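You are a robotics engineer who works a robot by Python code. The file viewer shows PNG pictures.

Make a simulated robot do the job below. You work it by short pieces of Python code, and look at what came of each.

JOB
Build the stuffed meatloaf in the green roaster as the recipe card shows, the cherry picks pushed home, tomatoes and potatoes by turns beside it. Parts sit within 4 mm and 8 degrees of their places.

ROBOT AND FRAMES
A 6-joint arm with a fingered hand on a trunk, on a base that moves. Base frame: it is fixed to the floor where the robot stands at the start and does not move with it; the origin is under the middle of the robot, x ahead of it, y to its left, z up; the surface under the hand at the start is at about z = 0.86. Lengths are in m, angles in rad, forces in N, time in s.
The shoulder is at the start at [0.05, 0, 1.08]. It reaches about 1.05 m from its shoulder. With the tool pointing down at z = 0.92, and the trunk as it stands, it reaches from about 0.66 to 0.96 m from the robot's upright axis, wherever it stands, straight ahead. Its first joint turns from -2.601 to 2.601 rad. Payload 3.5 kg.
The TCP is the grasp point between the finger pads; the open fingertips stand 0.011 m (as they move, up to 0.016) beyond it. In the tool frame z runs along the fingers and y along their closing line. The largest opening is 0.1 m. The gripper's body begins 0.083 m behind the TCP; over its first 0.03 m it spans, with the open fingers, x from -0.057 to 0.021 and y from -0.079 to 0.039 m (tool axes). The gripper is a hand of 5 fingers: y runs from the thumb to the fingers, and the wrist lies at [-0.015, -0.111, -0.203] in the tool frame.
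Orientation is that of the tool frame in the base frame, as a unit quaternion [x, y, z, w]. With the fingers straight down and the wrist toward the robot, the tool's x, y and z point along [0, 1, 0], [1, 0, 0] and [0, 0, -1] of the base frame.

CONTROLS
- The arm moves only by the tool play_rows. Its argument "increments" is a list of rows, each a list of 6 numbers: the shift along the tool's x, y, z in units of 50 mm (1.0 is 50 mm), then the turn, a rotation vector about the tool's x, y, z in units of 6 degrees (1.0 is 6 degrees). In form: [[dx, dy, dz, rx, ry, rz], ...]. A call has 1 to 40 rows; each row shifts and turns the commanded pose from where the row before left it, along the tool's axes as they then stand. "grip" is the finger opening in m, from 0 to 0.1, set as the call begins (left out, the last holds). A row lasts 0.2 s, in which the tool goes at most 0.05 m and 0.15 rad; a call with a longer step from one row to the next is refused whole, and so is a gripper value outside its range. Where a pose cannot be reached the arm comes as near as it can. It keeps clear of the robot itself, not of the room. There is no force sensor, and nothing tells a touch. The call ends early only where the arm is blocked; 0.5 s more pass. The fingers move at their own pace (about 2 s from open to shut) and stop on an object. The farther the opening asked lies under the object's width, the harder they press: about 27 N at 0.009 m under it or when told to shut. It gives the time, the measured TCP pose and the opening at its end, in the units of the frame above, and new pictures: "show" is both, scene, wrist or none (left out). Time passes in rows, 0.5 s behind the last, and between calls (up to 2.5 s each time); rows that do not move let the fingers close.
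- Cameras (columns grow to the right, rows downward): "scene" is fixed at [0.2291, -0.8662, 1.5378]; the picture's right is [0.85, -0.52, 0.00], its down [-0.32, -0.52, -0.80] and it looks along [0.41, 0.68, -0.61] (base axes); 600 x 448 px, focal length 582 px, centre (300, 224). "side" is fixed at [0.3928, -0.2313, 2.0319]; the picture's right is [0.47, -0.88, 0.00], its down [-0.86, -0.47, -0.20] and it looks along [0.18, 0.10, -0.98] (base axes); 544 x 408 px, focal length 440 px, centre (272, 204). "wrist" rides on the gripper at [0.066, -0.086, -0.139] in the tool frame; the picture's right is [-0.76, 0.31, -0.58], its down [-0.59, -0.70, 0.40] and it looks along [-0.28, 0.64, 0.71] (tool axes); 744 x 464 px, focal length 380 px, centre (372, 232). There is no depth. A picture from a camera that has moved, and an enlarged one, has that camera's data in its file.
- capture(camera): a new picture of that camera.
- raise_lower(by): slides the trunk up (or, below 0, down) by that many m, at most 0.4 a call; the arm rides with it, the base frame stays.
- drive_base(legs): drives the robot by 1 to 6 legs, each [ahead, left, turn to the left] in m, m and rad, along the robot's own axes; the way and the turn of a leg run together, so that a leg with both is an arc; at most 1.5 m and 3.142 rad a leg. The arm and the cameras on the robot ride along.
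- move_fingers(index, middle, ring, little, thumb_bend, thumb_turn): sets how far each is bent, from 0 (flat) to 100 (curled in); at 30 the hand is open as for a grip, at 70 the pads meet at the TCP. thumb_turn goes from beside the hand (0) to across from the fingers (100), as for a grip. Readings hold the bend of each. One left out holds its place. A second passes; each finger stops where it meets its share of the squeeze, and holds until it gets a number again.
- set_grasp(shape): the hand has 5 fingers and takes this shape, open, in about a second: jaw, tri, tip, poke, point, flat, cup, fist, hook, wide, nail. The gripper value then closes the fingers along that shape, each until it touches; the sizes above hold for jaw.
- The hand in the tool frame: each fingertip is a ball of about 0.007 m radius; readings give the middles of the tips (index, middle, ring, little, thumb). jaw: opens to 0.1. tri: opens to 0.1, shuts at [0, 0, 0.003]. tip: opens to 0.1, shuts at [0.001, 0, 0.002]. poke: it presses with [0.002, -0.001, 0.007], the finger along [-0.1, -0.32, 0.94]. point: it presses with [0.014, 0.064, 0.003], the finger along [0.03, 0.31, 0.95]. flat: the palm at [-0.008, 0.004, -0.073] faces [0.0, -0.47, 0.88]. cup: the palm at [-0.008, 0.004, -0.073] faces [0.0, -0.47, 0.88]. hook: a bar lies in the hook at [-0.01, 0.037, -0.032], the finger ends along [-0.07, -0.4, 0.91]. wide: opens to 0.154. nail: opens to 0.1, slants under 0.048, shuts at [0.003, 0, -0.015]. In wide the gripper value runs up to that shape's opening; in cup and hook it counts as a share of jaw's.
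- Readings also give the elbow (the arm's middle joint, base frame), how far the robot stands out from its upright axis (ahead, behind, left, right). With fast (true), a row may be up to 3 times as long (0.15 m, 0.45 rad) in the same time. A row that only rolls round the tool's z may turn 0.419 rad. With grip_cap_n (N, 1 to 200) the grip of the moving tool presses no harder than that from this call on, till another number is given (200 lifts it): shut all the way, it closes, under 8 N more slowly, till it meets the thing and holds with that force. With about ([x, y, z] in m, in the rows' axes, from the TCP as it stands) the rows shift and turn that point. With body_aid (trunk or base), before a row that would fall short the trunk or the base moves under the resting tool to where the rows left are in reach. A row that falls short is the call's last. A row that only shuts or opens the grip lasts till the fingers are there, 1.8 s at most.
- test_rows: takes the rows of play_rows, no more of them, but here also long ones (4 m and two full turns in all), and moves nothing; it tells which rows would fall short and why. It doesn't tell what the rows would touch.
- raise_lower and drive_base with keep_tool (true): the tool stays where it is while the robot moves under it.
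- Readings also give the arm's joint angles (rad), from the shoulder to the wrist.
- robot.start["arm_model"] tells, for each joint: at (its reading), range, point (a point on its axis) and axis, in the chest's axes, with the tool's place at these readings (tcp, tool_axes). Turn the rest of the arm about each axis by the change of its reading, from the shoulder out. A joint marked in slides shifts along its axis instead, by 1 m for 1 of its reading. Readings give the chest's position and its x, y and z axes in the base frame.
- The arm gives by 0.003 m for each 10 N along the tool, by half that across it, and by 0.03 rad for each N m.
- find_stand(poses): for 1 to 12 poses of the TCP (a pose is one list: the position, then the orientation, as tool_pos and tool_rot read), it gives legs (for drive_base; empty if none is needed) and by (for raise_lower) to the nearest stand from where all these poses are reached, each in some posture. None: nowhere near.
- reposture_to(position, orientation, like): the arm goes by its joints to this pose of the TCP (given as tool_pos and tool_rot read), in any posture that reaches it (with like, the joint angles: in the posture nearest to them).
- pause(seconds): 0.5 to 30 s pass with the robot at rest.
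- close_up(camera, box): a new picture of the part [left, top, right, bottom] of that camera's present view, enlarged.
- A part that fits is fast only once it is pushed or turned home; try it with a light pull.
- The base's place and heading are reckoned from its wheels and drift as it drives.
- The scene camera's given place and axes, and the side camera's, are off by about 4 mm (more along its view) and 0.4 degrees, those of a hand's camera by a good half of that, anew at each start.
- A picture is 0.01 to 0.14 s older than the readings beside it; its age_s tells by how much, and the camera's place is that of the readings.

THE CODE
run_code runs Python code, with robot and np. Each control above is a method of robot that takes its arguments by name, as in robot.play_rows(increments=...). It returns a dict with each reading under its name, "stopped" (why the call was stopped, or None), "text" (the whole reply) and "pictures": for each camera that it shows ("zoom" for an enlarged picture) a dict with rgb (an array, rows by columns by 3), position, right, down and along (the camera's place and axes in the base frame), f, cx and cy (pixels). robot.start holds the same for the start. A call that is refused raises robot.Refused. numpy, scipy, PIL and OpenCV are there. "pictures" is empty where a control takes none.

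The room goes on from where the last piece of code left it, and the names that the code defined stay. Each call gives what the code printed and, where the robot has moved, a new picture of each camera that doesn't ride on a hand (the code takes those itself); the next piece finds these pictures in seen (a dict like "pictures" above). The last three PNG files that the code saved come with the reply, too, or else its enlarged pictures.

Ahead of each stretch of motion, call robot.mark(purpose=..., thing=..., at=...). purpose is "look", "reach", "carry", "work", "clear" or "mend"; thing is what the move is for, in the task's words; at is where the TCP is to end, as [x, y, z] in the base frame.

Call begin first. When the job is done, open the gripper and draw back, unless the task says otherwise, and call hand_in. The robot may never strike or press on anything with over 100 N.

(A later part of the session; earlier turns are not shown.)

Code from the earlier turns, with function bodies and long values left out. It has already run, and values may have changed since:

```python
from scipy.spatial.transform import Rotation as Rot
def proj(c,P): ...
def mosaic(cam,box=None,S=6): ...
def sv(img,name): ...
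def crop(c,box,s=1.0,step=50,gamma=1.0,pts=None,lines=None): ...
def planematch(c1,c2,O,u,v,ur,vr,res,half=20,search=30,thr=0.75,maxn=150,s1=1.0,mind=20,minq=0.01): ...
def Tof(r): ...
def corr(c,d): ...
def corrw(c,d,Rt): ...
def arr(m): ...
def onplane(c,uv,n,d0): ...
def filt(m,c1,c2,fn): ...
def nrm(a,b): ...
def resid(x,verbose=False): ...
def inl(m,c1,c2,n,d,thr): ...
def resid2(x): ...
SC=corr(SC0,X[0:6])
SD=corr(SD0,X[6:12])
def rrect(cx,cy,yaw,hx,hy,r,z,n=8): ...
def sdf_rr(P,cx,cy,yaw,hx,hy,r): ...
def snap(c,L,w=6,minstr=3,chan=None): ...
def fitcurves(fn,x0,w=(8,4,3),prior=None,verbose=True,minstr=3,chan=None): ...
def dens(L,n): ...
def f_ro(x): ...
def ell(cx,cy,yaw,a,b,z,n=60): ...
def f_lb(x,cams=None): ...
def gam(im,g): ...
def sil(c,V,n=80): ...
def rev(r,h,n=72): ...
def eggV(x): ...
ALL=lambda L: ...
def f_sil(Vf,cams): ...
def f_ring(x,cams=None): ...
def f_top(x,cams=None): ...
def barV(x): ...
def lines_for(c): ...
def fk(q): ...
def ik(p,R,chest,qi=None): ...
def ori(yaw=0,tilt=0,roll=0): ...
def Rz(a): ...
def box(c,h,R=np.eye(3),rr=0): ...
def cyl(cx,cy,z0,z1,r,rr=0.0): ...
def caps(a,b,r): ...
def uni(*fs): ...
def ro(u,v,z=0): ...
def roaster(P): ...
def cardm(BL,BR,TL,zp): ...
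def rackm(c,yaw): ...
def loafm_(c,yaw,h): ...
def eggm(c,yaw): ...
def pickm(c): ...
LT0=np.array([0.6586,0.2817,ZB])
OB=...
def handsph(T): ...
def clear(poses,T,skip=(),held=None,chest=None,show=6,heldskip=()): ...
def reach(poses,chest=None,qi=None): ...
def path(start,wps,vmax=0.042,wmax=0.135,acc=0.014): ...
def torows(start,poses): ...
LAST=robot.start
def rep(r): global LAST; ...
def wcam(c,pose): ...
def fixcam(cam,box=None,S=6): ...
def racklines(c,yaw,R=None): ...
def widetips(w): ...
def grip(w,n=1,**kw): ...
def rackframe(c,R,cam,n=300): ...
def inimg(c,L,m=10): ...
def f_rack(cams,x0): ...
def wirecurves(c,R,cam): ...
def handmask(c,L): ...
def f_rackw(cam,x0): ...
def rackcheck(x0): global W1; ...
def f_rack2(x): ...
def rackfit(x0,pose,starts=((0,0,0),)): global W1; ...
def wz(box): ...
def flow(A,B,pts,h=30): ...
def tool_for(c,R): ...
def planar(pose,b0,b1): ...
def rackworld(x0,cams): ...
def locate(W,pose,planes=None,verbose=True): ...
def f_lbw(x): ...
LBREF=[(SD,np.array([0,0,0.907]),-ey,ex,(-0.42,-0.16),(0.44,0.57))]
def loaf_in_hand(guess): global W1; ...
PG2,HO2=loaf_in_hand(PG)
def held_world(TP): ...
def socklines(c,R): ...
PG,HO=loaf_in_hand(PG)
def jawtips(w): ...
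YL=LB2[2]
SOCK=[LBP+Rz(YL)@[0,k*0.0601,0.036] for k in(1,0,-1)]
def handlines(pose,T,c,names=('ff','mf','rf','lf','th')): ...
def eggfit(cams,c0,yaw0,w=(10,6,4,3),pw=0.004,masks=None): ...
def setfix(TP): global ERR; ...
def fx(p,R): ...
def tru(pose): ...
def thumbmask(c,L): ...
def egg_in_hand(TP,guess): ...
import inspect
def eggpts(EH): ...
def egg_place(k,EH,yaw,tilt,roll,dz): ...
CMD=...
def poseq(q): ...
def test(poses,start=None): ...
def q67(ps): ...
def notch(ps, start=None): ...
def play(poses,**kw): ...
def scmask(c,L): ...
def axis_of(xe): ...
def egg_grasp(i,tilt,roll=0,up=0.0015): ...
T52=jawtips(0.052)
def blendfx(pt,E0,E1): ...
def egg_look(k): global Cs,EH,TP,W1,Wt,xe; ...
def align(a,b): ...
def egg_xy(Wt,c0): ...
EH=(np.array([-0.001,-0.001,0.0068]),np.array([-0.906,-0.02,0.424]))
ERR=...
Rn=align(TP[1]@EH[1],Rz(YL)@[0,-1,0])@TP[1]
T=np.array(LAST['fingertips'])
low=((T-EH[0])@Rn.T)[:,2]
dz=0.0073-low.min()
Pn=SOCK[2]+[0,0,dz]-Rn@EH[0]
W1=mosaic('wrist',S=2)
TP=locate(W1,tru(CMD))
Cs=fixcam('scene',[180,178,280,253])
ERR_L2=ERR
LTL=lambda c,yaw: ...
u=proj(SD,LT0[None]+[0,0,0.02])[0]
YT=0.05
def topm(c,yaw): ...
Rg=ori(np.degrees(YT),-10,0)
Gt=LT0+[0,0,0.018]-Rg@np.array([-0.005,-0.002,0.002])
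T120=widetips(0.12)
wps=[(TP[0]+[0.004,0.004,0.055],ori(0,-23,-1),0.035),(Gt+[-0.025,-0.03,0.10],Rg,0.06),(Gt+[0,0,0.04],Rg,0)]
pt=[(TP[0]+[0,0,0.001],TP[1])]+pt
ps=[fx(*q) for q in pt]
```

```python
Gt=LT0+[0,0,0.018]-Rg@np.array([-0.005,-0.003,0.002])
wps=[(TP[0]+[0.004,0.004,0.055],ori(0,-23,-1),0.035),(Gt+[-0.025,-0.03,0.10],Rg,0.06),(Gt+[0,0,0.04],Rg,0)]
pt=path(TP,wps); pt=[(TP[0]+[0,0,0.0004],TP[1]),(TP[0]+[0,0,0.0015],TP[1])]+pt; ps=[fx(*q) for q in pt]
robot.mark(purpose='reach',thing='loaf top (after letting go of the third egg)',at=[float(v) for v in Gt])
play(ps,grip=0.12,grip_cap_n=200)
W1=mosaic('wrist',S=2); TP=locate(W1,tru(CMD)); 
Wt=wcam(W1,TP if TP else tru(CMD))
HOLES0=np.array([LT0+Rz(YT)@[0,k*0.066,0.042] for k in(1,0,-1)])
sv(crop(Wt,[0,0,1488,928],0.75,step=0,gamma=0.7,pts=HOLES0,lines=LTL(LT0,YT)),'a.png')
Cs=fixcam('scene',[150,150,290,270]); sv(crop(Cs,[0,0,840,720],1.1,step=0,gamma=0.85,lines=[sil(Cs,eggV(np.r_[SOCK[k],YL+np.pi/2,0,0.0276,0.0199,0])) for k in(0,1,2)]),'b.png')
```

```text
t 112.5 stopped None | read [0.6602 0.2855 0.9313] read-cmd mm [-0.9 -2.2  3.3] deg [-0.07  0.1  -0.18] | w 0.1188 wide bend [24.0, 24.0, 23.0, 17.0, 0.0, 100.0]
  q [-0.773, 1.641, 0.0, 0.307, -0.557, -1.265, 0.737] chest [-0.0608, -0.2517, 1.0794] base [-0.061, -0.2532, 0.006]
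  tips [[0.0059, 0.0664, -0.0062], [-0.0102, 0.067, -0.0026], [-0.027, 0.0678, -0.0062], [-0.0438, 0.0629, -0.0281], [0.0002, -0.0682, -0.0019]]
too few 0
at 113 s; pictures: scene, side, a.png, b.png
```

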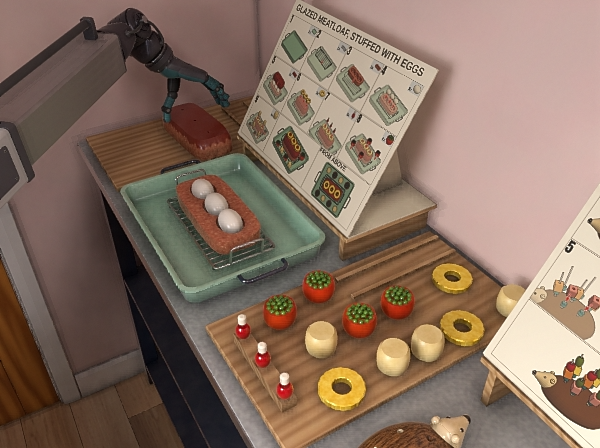

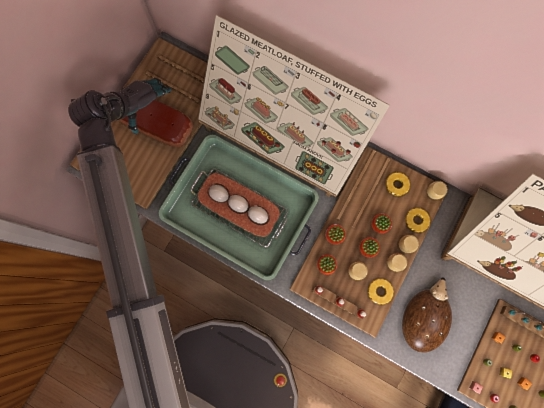

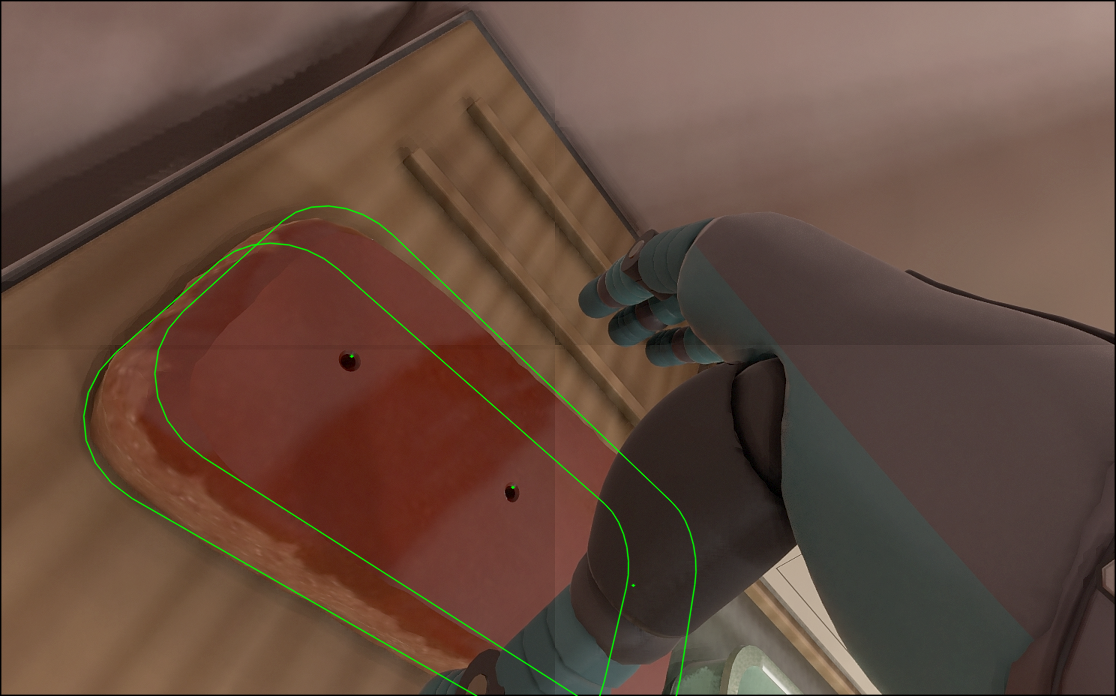

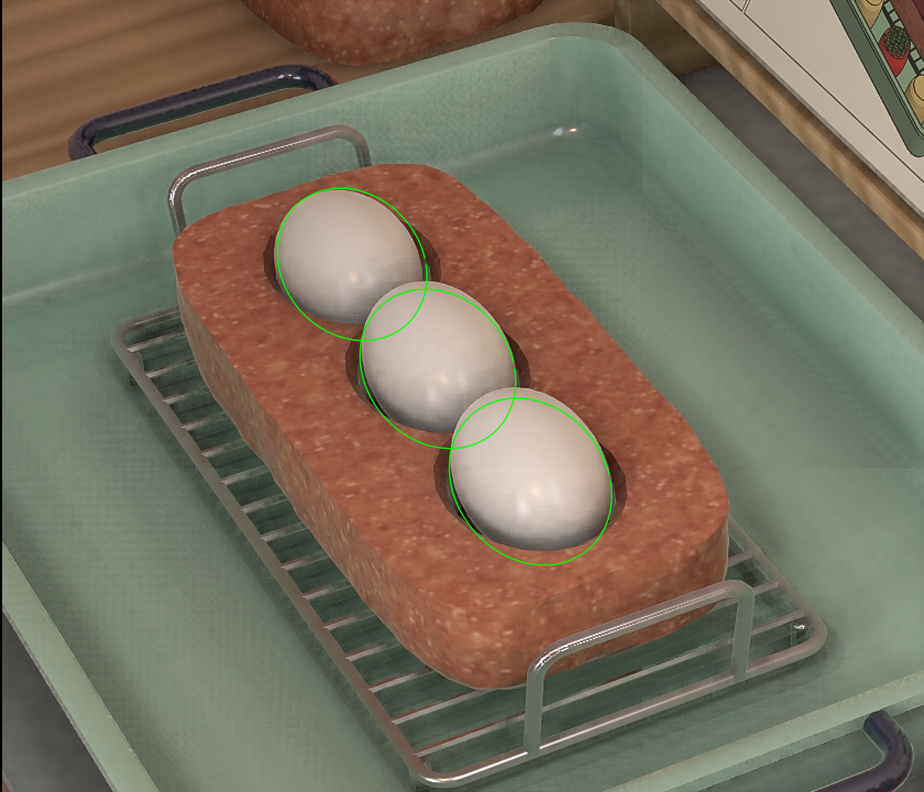

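```python
Cd=fixcam('side',[180,160,300,250])
def eggmask_sc(k):
    def m(c,L):
        ok=L[:,2]>0.9125
        d=L-c['pos']; d/=np.linalg.norm(d,axis=1)[:,None]
        if k<2:
            p=SOCK[k+1]+[0,0,0.002]-c['pos']; ok&=np.linalg.norm(p-(d@p)[:,None]*d,axis=1)>0.027
        return ok
    return m
XE=[]
for k in range(3):
    x=eggfit((Cs,Cd),SOCK[k]+[0,0,0.001],YL-np.pi/2,w=(6,4,3,2),masks=[eggmask_sc(k),None]); XE.append(x)
    print(k,(Rz(-YL)@(x[:3]-SOCK[k])*1000).round(1),np.degrees(x[3]+np.pi/2-YL).round(1),np.degrees(x[4]).round(1))
sv(crop(Cs,[200,130,640,540],2.2,step=0,gamma=0.85,lines=[sil(Cs,eggV(np.r_[x,0.0276,0.0199,0])) for x in XE]),'b.png')
sv(crop(Cd,[130,110,570,430],2.4,step=0,gamma=0.7,lines=[sil(Cd,eggV(np.r_[x,0.0276,0.0199,0])) for x in XE]),'c.png')
sv(crop(Cd,[130,110,570,430],2.4,step=0,gamma=0.6),'a.png')
```

```text
fit [ 0.5556  0.0111  0.9124 -1.6231 -0.0052] n 126 med 0.25
0 [-1.5 -0.6  0.2] -1.8 -0.3
fit [ 0.5568 -0.0472  0.9123 -1.6145  0.1729] n 123 med 0.19
1 [0.9 1.2 0.1] -1.3 9.9
fit [ 0.5557 -0.107   0.9124 -1.6009  0.2241] n 127 med 0.24
2 [1.  1.5 0.3] -0.5 12.8
at 113 s; pictures: b.png, c.png, a.png
```

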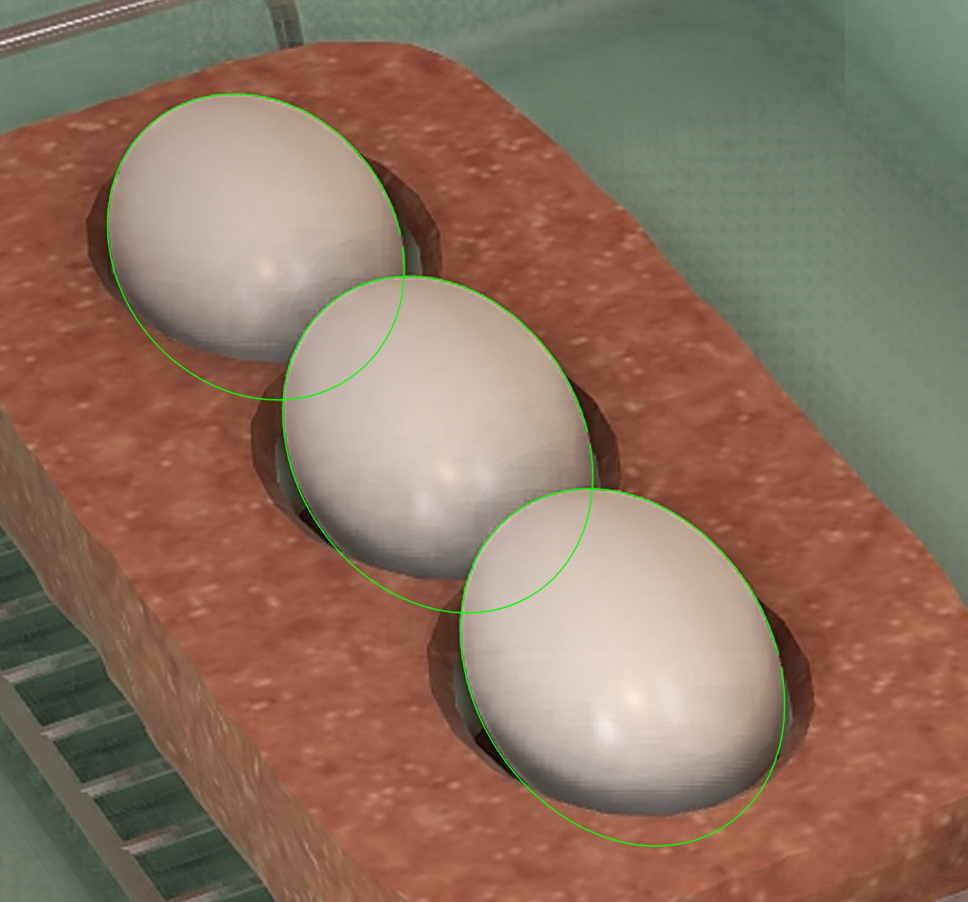

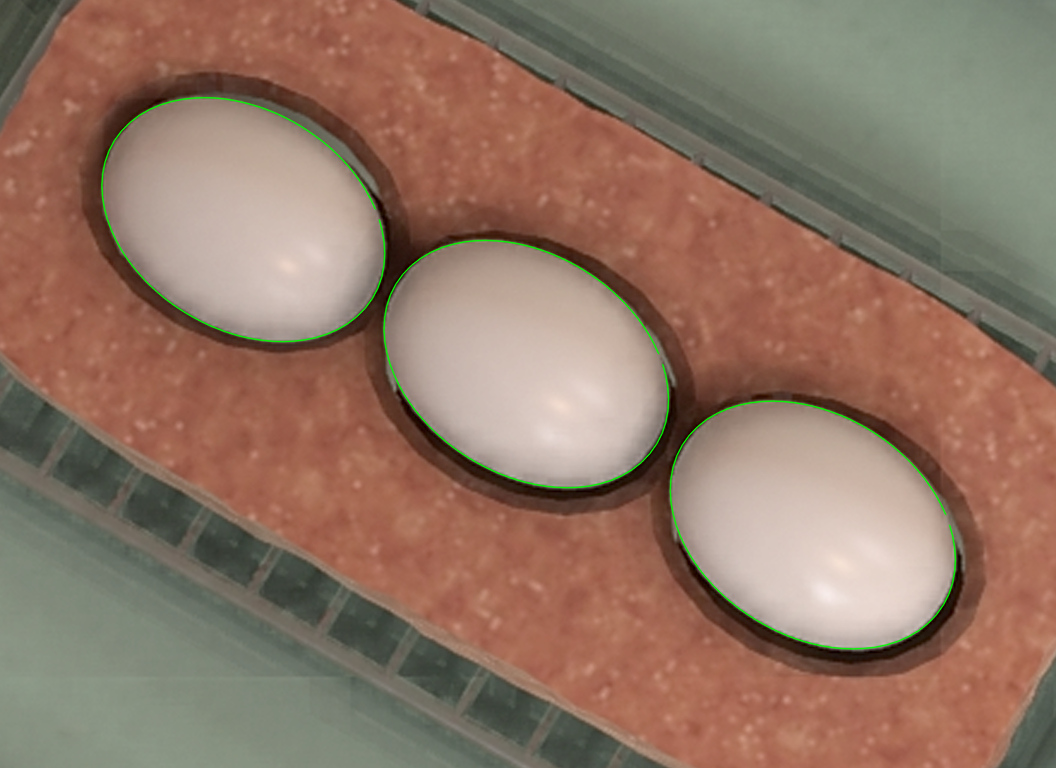

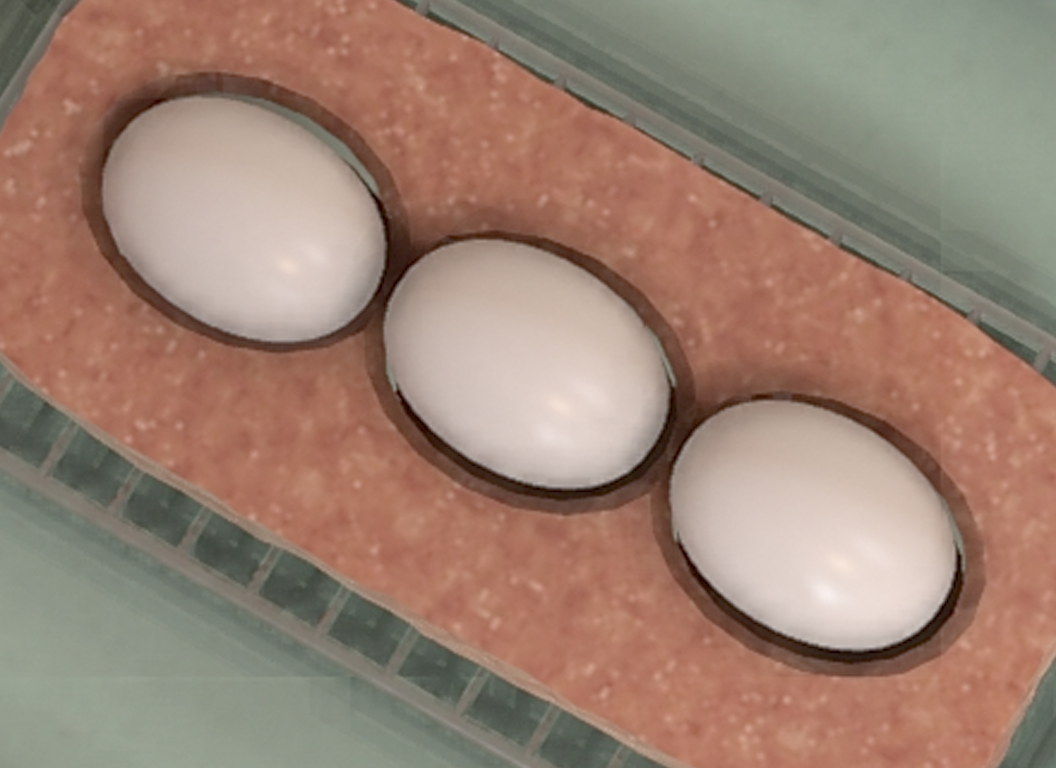

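```python
TPt=tru(CMD)
T31=np.array([[0.006,0.0225,0.004],[-0.011,0.0215,0.0042],[-0.027,0.0155,0.0006],[-0.043,0.017,-0.0115],[0,-0.0267,0.003]]); RB=np.array([.007,.007,.007,.007,.008])
def regrasp_pose(k,tilt,roll,gap=0.0004,yaw=-1.2):
    R=ori(yaw,tilt,roll); c=np.r_[(XE[k][:2]+SOCK[k][:2])/2,0]+[0,0.0015,0]
    p=c-R@np.array([-0.0015,-0.001,0.0035]); p[2]=0.9122+gap-min(((T31@R.T)[:,2]-RB).min(),((T52@R.T)[:,2]-RB).min()+0.0005); return p,R
for k,tl,rl,yw in((2,0,1,-3),(2,0,2,-3),(2,-2,1,-4),(2,-3,1,-3),(1,2,0,-1.2),(1,2,-1,-1.2)):
    p,R=regrasp_pose(k,tl,rl,yaw=yw); print(k,tl,rl,yw,'q4',q67([fx(p,R)])[0,3].round(4),'tips above',((p+T31@R.T)[:,2]-0.9124).round(4))
```

```text
2 0 1 -3 q4 -0.0016 tips above [0.0079 0.0077 0.0114 0.0235 0.0097]
2 0 2 -3 q4 0.002 tips above [0.0081 0.0079 0.0117 0.0237 0.0108]
2 -2 1 -4 q4 0.0014 tips above [0.0073 0.0077 0.012  0.0246 0.0094]
2 -3 1 -3 q4 0.0021 tips above [0.0072 0.0079 0.0124 0.0253 0.0094]
1 2 0 -1.2 q4 0.0125 tips above [0.0083 0.0075 0.0105 0.0221 0.0091]
1 2 -1 -1.2 q4 0.0091 tips above [0.0089 0.0081 0.011  0.0226 0.0088]
at 113 s; pictures: none, as the robot has not moved
```

```python
Gm,Rm=regrasp_pose(2,-2,1,yaw=-4.5)
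ERR=ERR_L2
wps=[(TPt[0]+[-0.012,-0.012,0.045],ori(2,-9,0),0.035),(Gm+[0.012,0.01,0.05],ori(-4,-3,2),0.04),(Gm+[0,0,0.012],Rm,0,0.02)]
pt=path(TPt,wps); ps=[fx(*q) for q in pt]
print(len(ps),test(ps+[fx(Gm,Rm),fx(Gm+[-0.001,-0.001,0],Rm)])); print(clear(pt[:4],T120,show=4)); print(clear(pt[1:8],jawtips(0.1),show=4)); print(clear(pt[6:],T52,show=4)); print(q67(ps)[:,3].round(3))
```

```text
15 ([], 'every row is in reach')
loafT 29.7 (th@0); wallL 46.3 (cam@0); card 46.7 (rf@3); boardL 59.6 (th@0)
card 34.5 (rf@3); loafT 35.4 (mf@0); rack 50.2 (th@6); wallL 53.1 (cam@0)
eggP2 10.9 (th@8); loafB 11.9 (mf@8); rack 31.7 (rf@8); eggP0 32.0 (th@3)
[0.305 0.298 0.279 0.254 0.223 0.192 0.163 0.134 0.107 0.081 0.058 0.039 0.02  0.007 0.003]
at 113 s; pictures: scene, side
```

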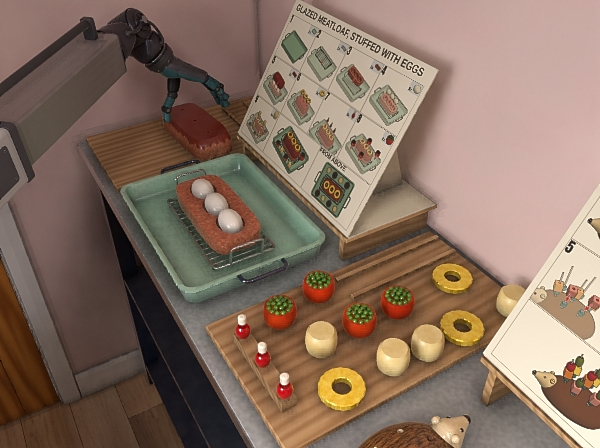

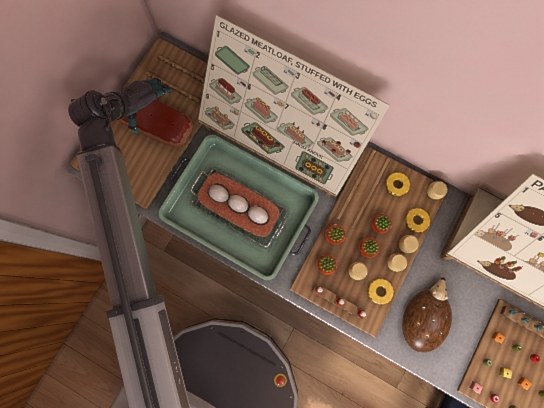

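```python
robot.mark(purpose='mend',thing='right egg, lying tipped in its socket: level it',at=[float(v) for v in Gm])
play(ps,grip=0.052)
W1=mosaic('wrist',S=2); TP=locate(W1,tru(CMD)); setfix(TP); print(TP[0]-Gm)
Cs=fixcam('scene',[180,178,280,253]); sv(crop(Cs,[50,0,550,400],1.8,step=0,gamma=0.8,pts=TP[0]+np.array(LAST['fingertips'])@TP[1].T),'b.png')
print(test([fx(Gm,Rm)]), q67([fx(Gm,Rm)])[0,3])
```

```text
t 116.1 stopped None | read [ 0.5544 -0.1052  0.9371] read-cmd mm [-1.7 -1.1  3.1] deg [ 0.1   0.31 -0.27] | w 0.054 wide bend [49.0, 49.0, 49.0, 49.0, 49.0, 100.0]
  q [-0.305, 1.7, 0.0, 0.005, -0.276, -1.138, 0.421] chest [-0.0608, -0.2532, 1.0797] base [-0.061, -0.2532, 0.006]
  tips [[0.0063, 0.0322, 0.0038], [-0.0105, 0.033, 0.0039], [-0.0268, 0.0344, 0.0012], [-0.044, 0.0351, -0.0126], [0.0, -0.0335, 0.0033]]
located n 66 med px 0.05 true-pose mm [-0.3  1.3 -0.4] deg [ 0.02  0.36 -0.03]
[-0.0003437   0.00131007  0.01155446]
([], 'every row is in reach') 0.00039204565632543946
at 116 s; pictures: scene, side, b.png
```

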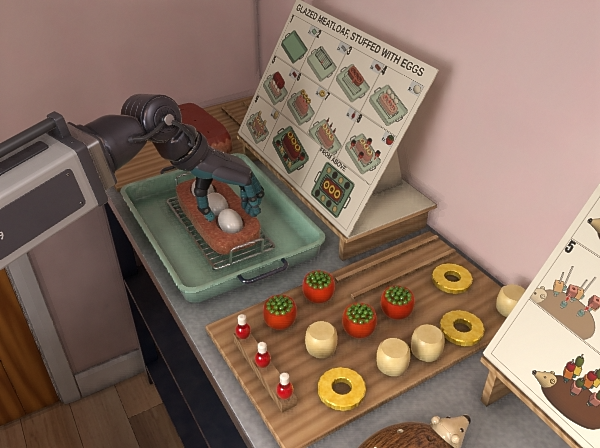

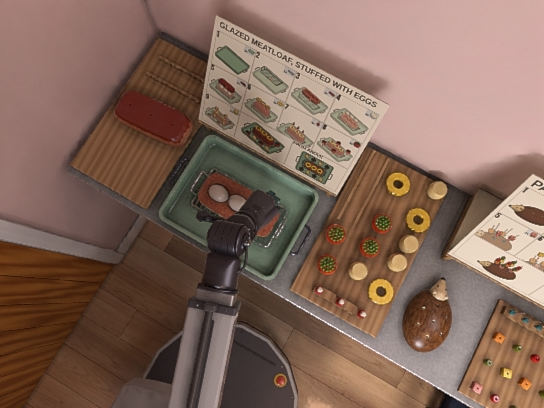

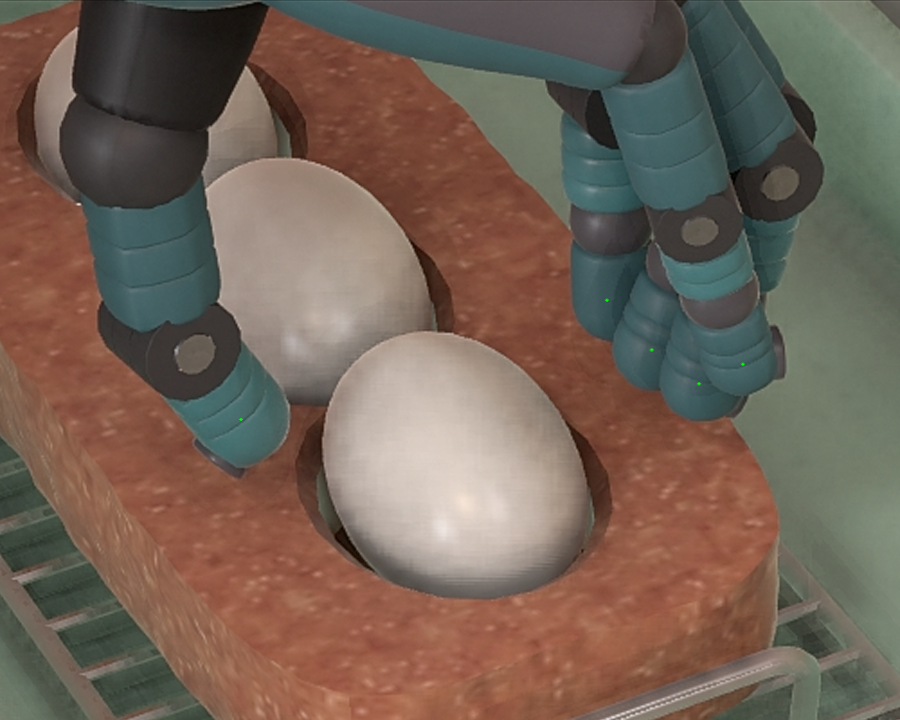

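```python
Gm2=Gm+[0.0004,0,0]
pt=path(TP,[(Gm2,Rm,0,0.007)]); play([fx(*q) for q in pt])
W1=mosaic('wrist',S=2); TP=locate(W1,tru(CMD)); print(TP[0]-Gm)
print('tip gaps',(TP[0]+np.array(LAST['fingertips'])@TP[1].T)[:,2]-RB-0.9122)
if abs(TP[0][2]-Gm[2])<0.001:
    grip(0.028,1,grip_cap_n=6)
    EH=(TP[1].T@(XE[2][:3]-TP[0]),TP[1].T@axis_of(XE[2])); print(EH)
    egg_look(2)
```

```text
t 117.1 stopped None | read [ 0.5563 -0.1084  0.926 ] read-cmd mm [-0.5 -3.   3.6] deg [ 0.18  0.26 -0.21] | w 0.054 wide bend [49.0, 49.0, 49.0, 49.0, 49.0, 100.0]
  q [-0.3, 1.674, 0.0, 0.003, -0.279, -1.103, 0.424] chest [-0.0608, -0.2532, 1.0797] base [-0.061, -0.2532, 0.006]
  tips [[0.0063, 0.0322, 0.0038], [-0.0105, 0.033, 0.0039], [-0.0268, 0.0344, 0.0012], [-0.044, 0.0351, -0.0126], [0.0, -0.0335, 0.0033]]
located n 67 med px 0.06 true-pose mm [ 1.7 -0.9 -0.2] deg [ 0.05 -0.13  0.08]
[ 0.00208676 -0.00085581 -0.00015657]
tip gaps [0.0004257  0.00088188 0.00411002 0.01847167 0.00114539]
t 118.5 stopped None | read [ 0.5564 -0.108   0.9262] read-cmd mm [-0.4 -2.6  3.8] deg [ 0.18  0.26 -0.21] | w 0.0336 wide bend [59.0, 60.0, 63.0, 64.0, 55.0, 100.0]
  q [-0.302, 1.676, 0.0, 0.003, -0.279, -1.103, 0.426] chest [-0.0608, -0.2532, 1.0797] base [-0.061, -0.2532, 0.006]
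  tips [[0.006, 0.0201, 0.0044], [-0.012, 0.0196, 0.0033], [-0.0269, 0.0164, 0.0008], [-0.0422, 0.0173, -0.0107], [-0.0004, -0.0278, 0.0026]]
(array([-0.0012239 , -0.0024485 ,  0.01177563]), array([-0.96583927,  0.04977203,  0.25431724]))
located n 67 med px 0.06 true-pose mm [ 1.9 -0.4  0.1] deg [ 0.05 -0.15  0.06]
fit [ 0.5552 -0.1068  0.9122 -1.6275  0.194 ] n 89 med 0.25
EH (array([-0.00149625, -0.00303119,  0.01228476]), array([-0.9739444 ,  0.02379315,  0.22553536])) off [0.0006 0.0017 0.    ] yaw err -2.0 tilt 11.1
at 119 s; pictures: scene, side, b.png, a.png
```

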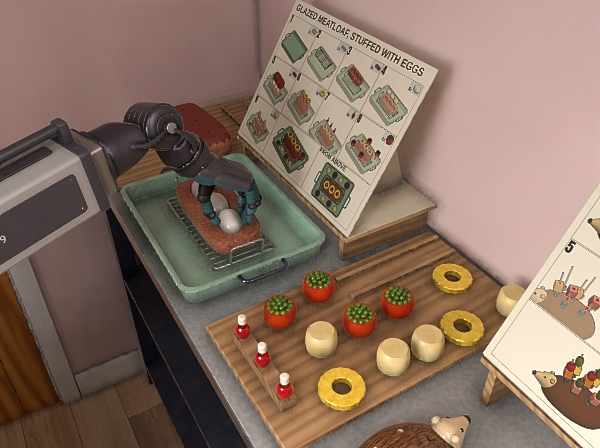

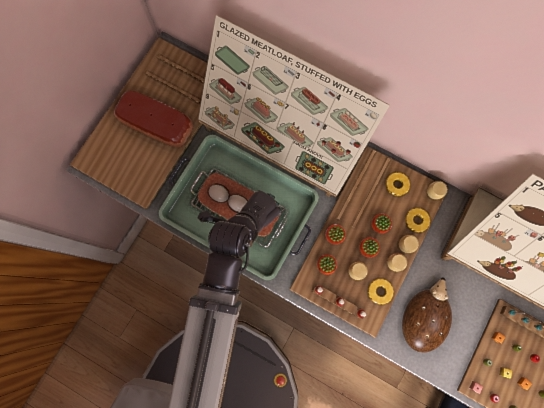

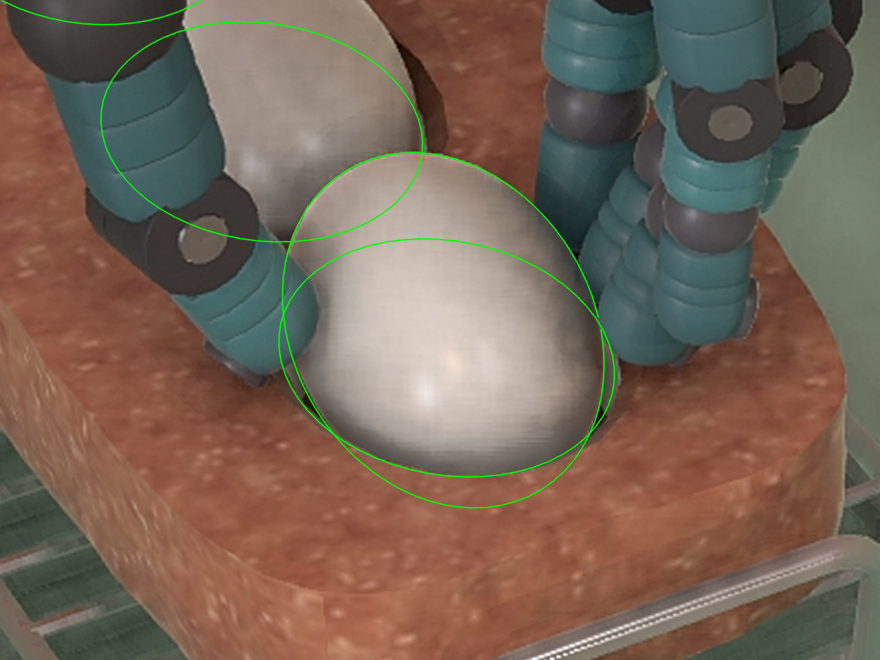

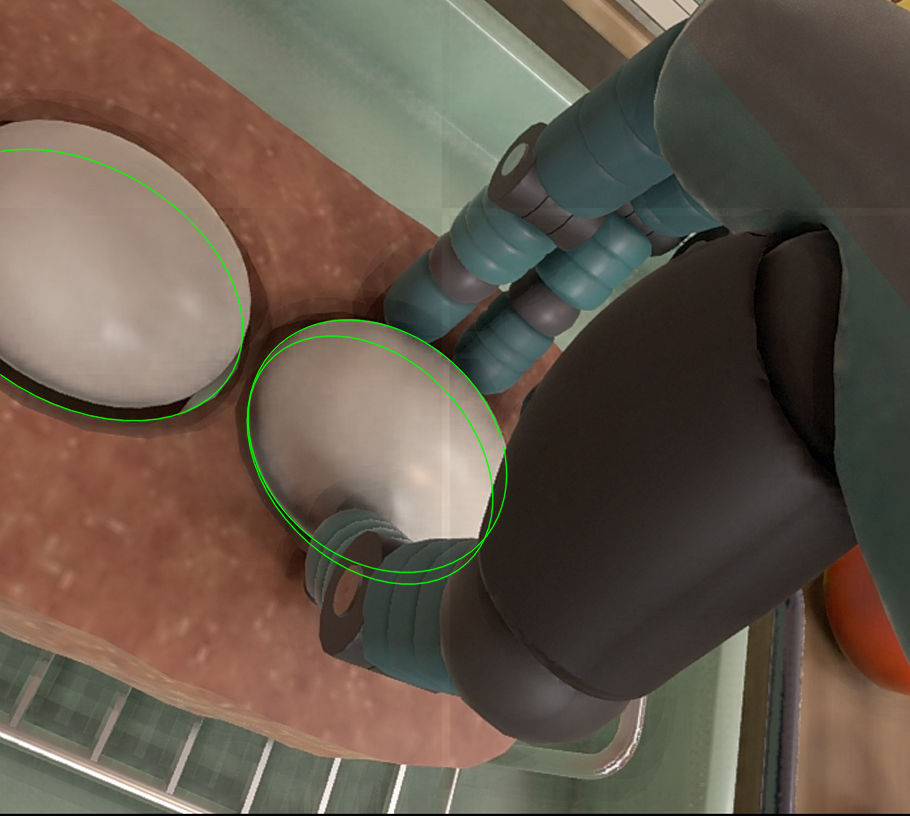

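```python
def level_path(k,endz):
    Rn=align(TP[1]@EH[1],Rz(YL)@[0,-1,0])@TP[1]; rv=Rot.from_matrix(Rn@TP[1].T).as_rotvec(); c0=TP[0]+TP[1]@EH[0]
    out=[]
    for s,h,m in((0.05,0.0015,0.2),(0.3,0.003,0.7),(0.65,0.0033,1),(0.92,0.0028,1),(1,endz,1)):
        R=Rot.from_rotvec(rv*s).as_matrix()@TP[1]; c=np.r_[c0[:2]*(1-m)+SOCK[k][:2]*m,c0[2]+h]; out.append((c-R@EH[0],R))
    print('tip gaps',(out[-1][0]+np.array(LAST['fingertips'])@Rn.T)[:,2]-RB-0.9122)
    return out
pt=level_path(2,0.0016)
play([fx(*q) for q in pt]); egg_look(2)
```

```text
tip gaps [0.00043904 0.00557782 0.01139977 0.02605029 0.00297798]
t 120.0 stopped None | read [ 0.5574 -0.1075  0.9281] read-cmd mm [-0.6 -2.4  4.5] deg [ 0.21  0.16 -0.24] | w 0.0262 wide bend [59.0, 61.0, 66.0, 66.0, 56.0, 100.0]
  q [-0.368, 1.67, 0.0, 0.014, -0.457, -1.164, 0.415] chest [-0.0609, -0.2532, 1.0797] base [-0.061, -0.2532, 0.006]
  tips [[0.0065, 0.0186, 0.0042], [-0.0111, 0.0183, 0.0028], [-0.0269, 0.0123, 0.001], [-0.043, 0.0147, -0.0105], [0.0009, -0.0265, 0.0029]]
located n 64 med px 0.04 true-pose mm [ 0.4 -0.9  1. ] deg [ 0.2  -0.22 -0.03]
fit [ 0.5552 -0.1094  0.9109 -1.5778  0.0718] n 88 med 0.47
EH (array([-0.00065571, -0.0028454 ,  0.01605557]), array([-0.95588921,  0.03846866,  0.29119748])) off [ 0.0006 -0.0009 -0.0013] yaw err 0.8 tilt 4.1
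at 120 s; pictures: scene, side, b.png, a.png
```

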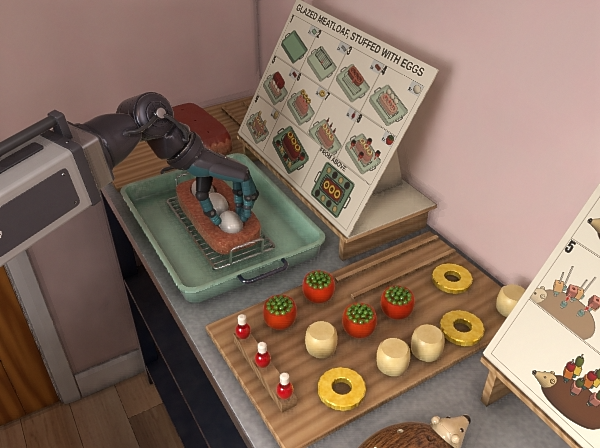

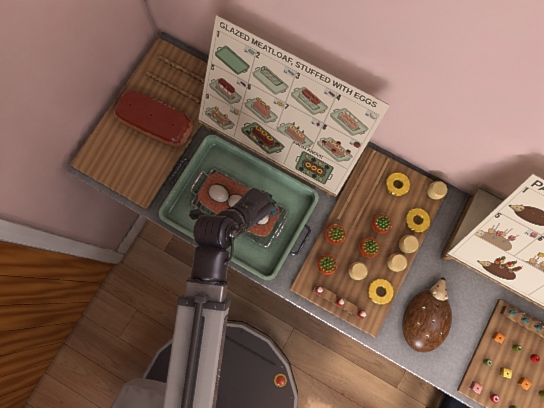

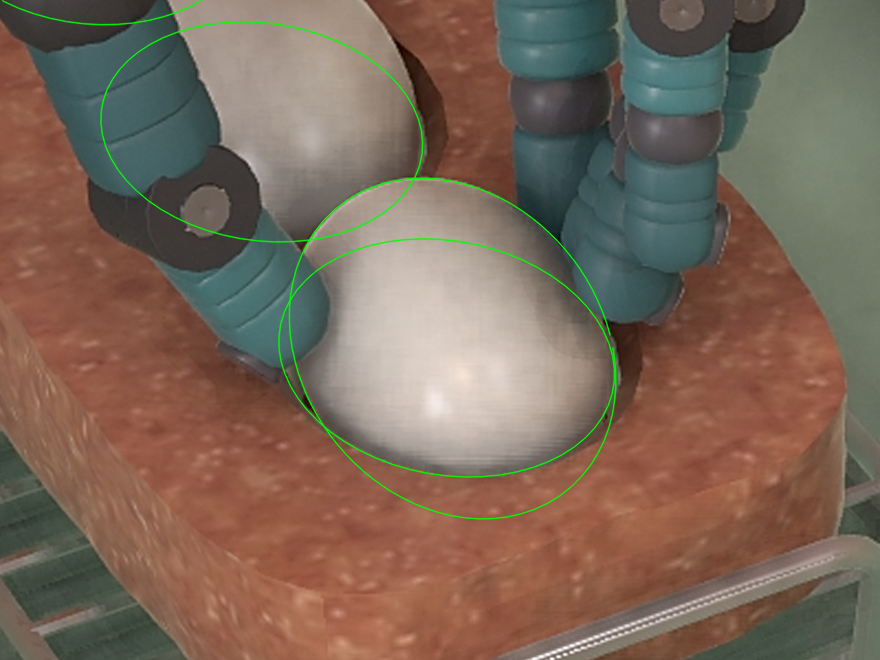

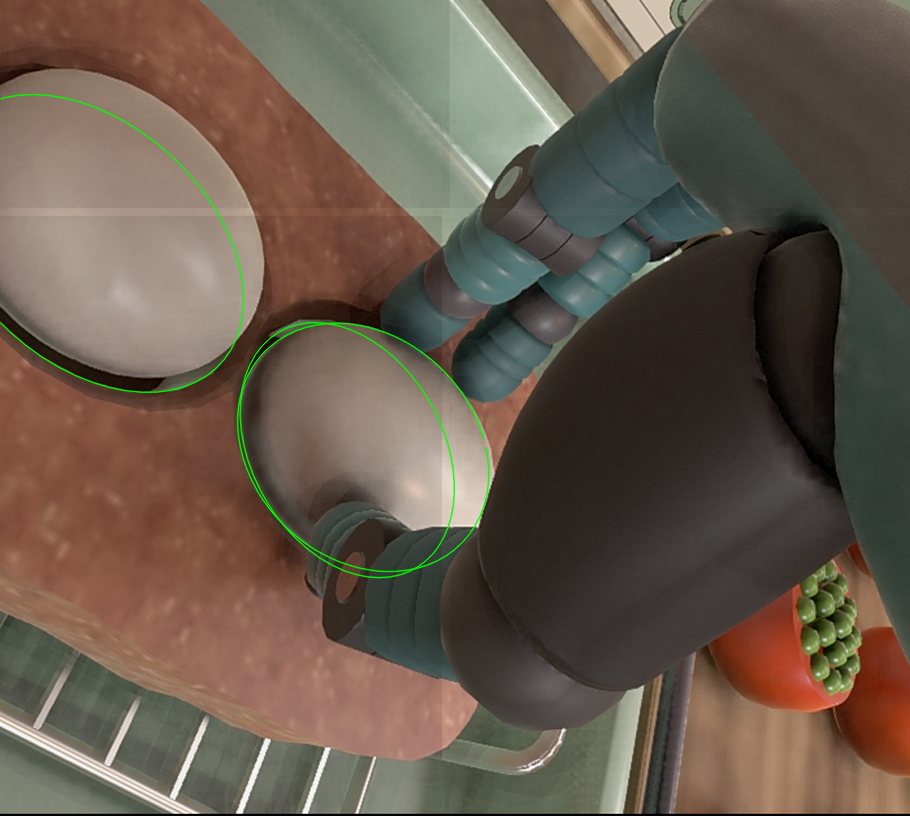

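```python
def eggfit_floor(cams,masks,k,x0=None,w=(8,5,3,2)):
    def full(x):
        h=np.sqrt((0.0199*np.cos(x[3]))**2+(0.0276*np.sin(x[3]))**2)-0.0199
        return np.r_[x[0],x[1],0.9122+h,x[2],x[3]]
    x0=np.r_[SOCK[k][:2],YL-np.pi/2,0.03] if x0 is None else x0
    V=lambda x:eggV(np.r_[full(x),0.0276,0.0199,0])
    L0=[sil(c,V(x0)) for c in cams]; M=[inimg(c,l)&(m(c,l) if m else True) for c,l,m in zip(cams,L0,masks)]
    x=fitcurves(lambda x:[(c,sil(c,V(x)),m) for c,m in zip(cams,M)],x0,w=w,prior=lambda x:np.r_[(x[:2]-x0[:2])/0.003,(x[2]-x0[2])/0.05,(x[3]-x0[3])/0.3]*0.5,minstr=2)
    x=full(x); print('egg',k,'off mm',(Rz(-YL)@(x[:3]-SOCK[k])*1000).round(1),'yaw',np.degrees(x[3]+np.pi/2-YL).round(1),'tilt',np.degrees(x[4]).round(1)); return x
up=lambda m:(lambda c,L:m(c,L)&(L[:,2]>0.9135))
x=eggfit_floor((Wt,Cs),[up(thumbmask),up(scmask)],2)
x_=eggfit_floor((Cs,),[up(scmask)],2)
L=lambda c:[sil(c,eggV(np.r_[x,0.0276,0.0199,0]))]
sv(crop(Cs,[180,100,420,310],3.6,step=0,gamma=0.8,lines=L(Cs)),'b.png')
sv(crop(Wt,[540,500,840,780],3,step=0,gamma=0.6,lines=L(Wt)),'a.png')
```

```text
fit [ 0.5541 -0.109  -1.7093 -0.1015] n 39 med 0.1
egg 2 off mm [-0.5 -0.6  0.1] yaw -6.7 tilt -5.8
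fit [ 0.5542 -0.1109 -1.6351  0.0565] n 25 med 0.16
egg 2 off mm [-0.4 -2.4  0. ] yaw -2.5 tilt 3.2
at 120 s; pictures: b.png, a.png
```

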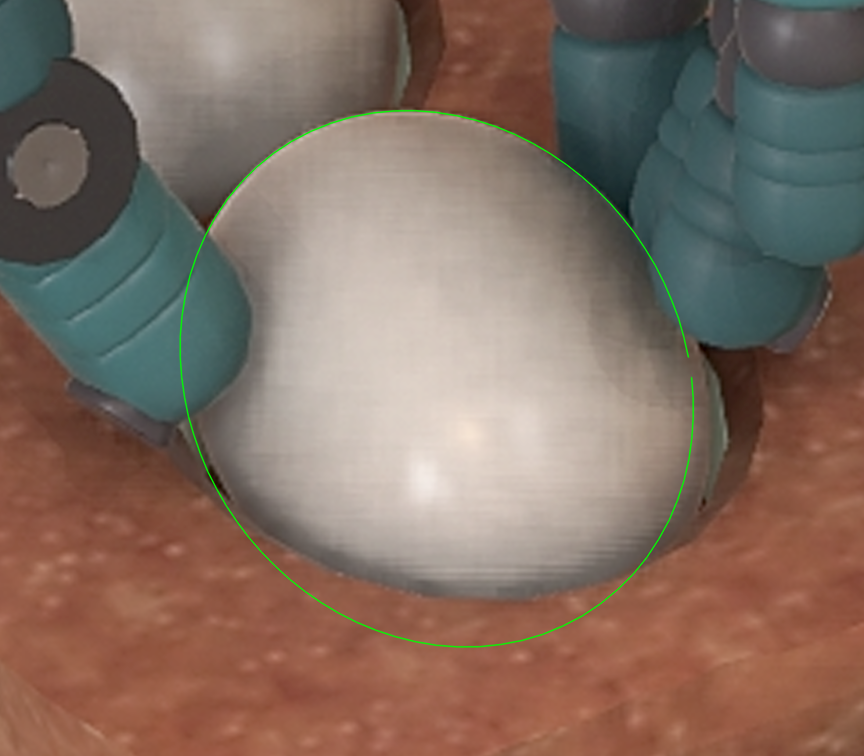

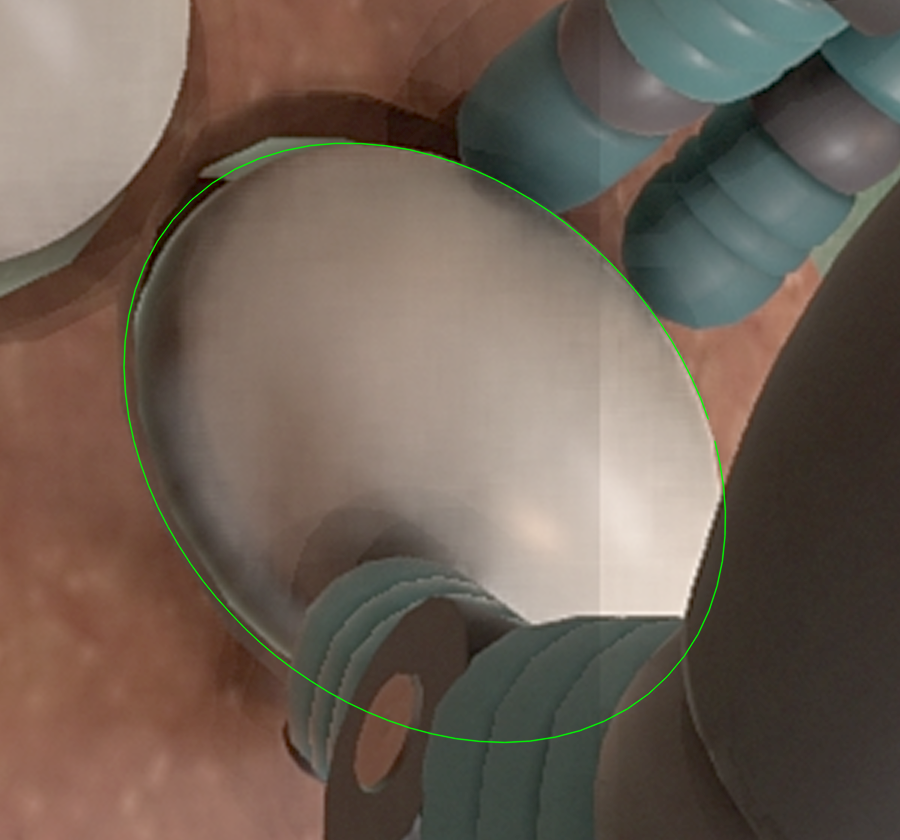

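```python
setfix(TP)
Gm,Rm=regrasp_pose(1,2,-0.5)
grip(0.052,1)
pt=path(TP,[(TP[0]+[0,0.004,0.012],ori(-3,-11,0),0.01,0.02),(Gm+[0,-0.004,0.014],ori(-1.2,1,-0.5),0.008,0.025),(Gm+[0,0,0.007],Rm,0,0.012)])
print(len(pt),clear(pt,T52,show=4))
robot.mark(purpose='mend',thing='middle egg, lying tipped in its socket: level it',at=[float(v) for v in Gm])
play([fx(*q) for q in pt])
W1=mosaic('wrist',S=2); TP=locate(W1,tru(CMD)); setfix(TP); print(TP[0]-Gm); Wt=wcam(W1,TP)
Cs=fixcam('scene',[165,160,275,250]); Cd=fixcam('side',[180,160,300,250])
up2=lambda c,L:scmask(c,L)&(L[:,2]>0.9100)
x=eggfit_floor((Cs,Cd),[up(scmask),scmask],2)
L=lambda c:[sil(c,eggV(np.r_[x,0.0276,0.0199,0]))]
sv(crop(Cs,[200,180,560,500],2.6,step=0,gamma=0.8,lines=L(Cs)),'b.png')
sv(crop(Cd,[330,200,600,430],3,step=0,gamma=0.7,lines=L(Cd)),'c.png')
```

```text
t 121.6 stopped None | read [ 0.5573 -0.1072  0.9264] read-cmd mm [-0.7 -2.1  2.8] deg [ 0.29  0.23 -0.25] | w 0.0511 wide bend [49.0, 50.0, 49.0, 51.0, 50.0, 100.0]
  q [-0.368, 1.669, 0.0, 0.014, -0.456, -1.162, 0.415] chest [-0.0608, -0.2531, 1.0797] base [-0.061, -0.2532, 0.006]
  tips [[0.0057, 0.0333, 0.0046], [-0.0111, 0.0329, 0.005], [-0.0266, 0.0336, 0.0009], [-0.0435, 0.0349, -0.0133], [0.0007, -0.0344, 0.0029]]
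6 eggP2 7.0 (th@0); loafB 7.1 (mf@5); eggP1 8.3 (th@5); eggP0 30.2 (ff@5)
t 123.2 stopped None | read [ 0.5554 -0.0483  0.9323] read-cmd mm [-1.7 -3.6  3.7] deg [ 0.4  -0.06 -0.23] | w 0.0519 wide bend [49.0, 50.0, 49.0, 52.0, 49.0, 100.0]
  q [-0.382, 1.677, 0.0, 0.01, -0.25, -1.065, 0.471] chest [-0.0608, -0.2531, 1.0797] base [-0.061, -0.2532, 0.006]
  tips [[0.0057, 0.0333, 0.0046], [-0.0111, 0.0329, 0.005], [-0.0266, 0.0336, 0.0009], [-0.0414, 0.0335, -0.0129], [0.0007, -0.0344, 0.0029]]
located n 67 med px 0.05 true-pose mm [ 0.1 -0.5 -1.4] deg [-0.01 -0.17 -0.05]
[ 0.00013661 -0.00045615  0.00557268]
fit [ 0.5546 -0.1096 -1.6372 -0.0405] n 100 med 0.27
egg 2 off mm [ 0.1 -1.2  0. ] yaw -2.6 tilt -2.3
at 123 s; pictures: scene, side, b.png, c.png
```

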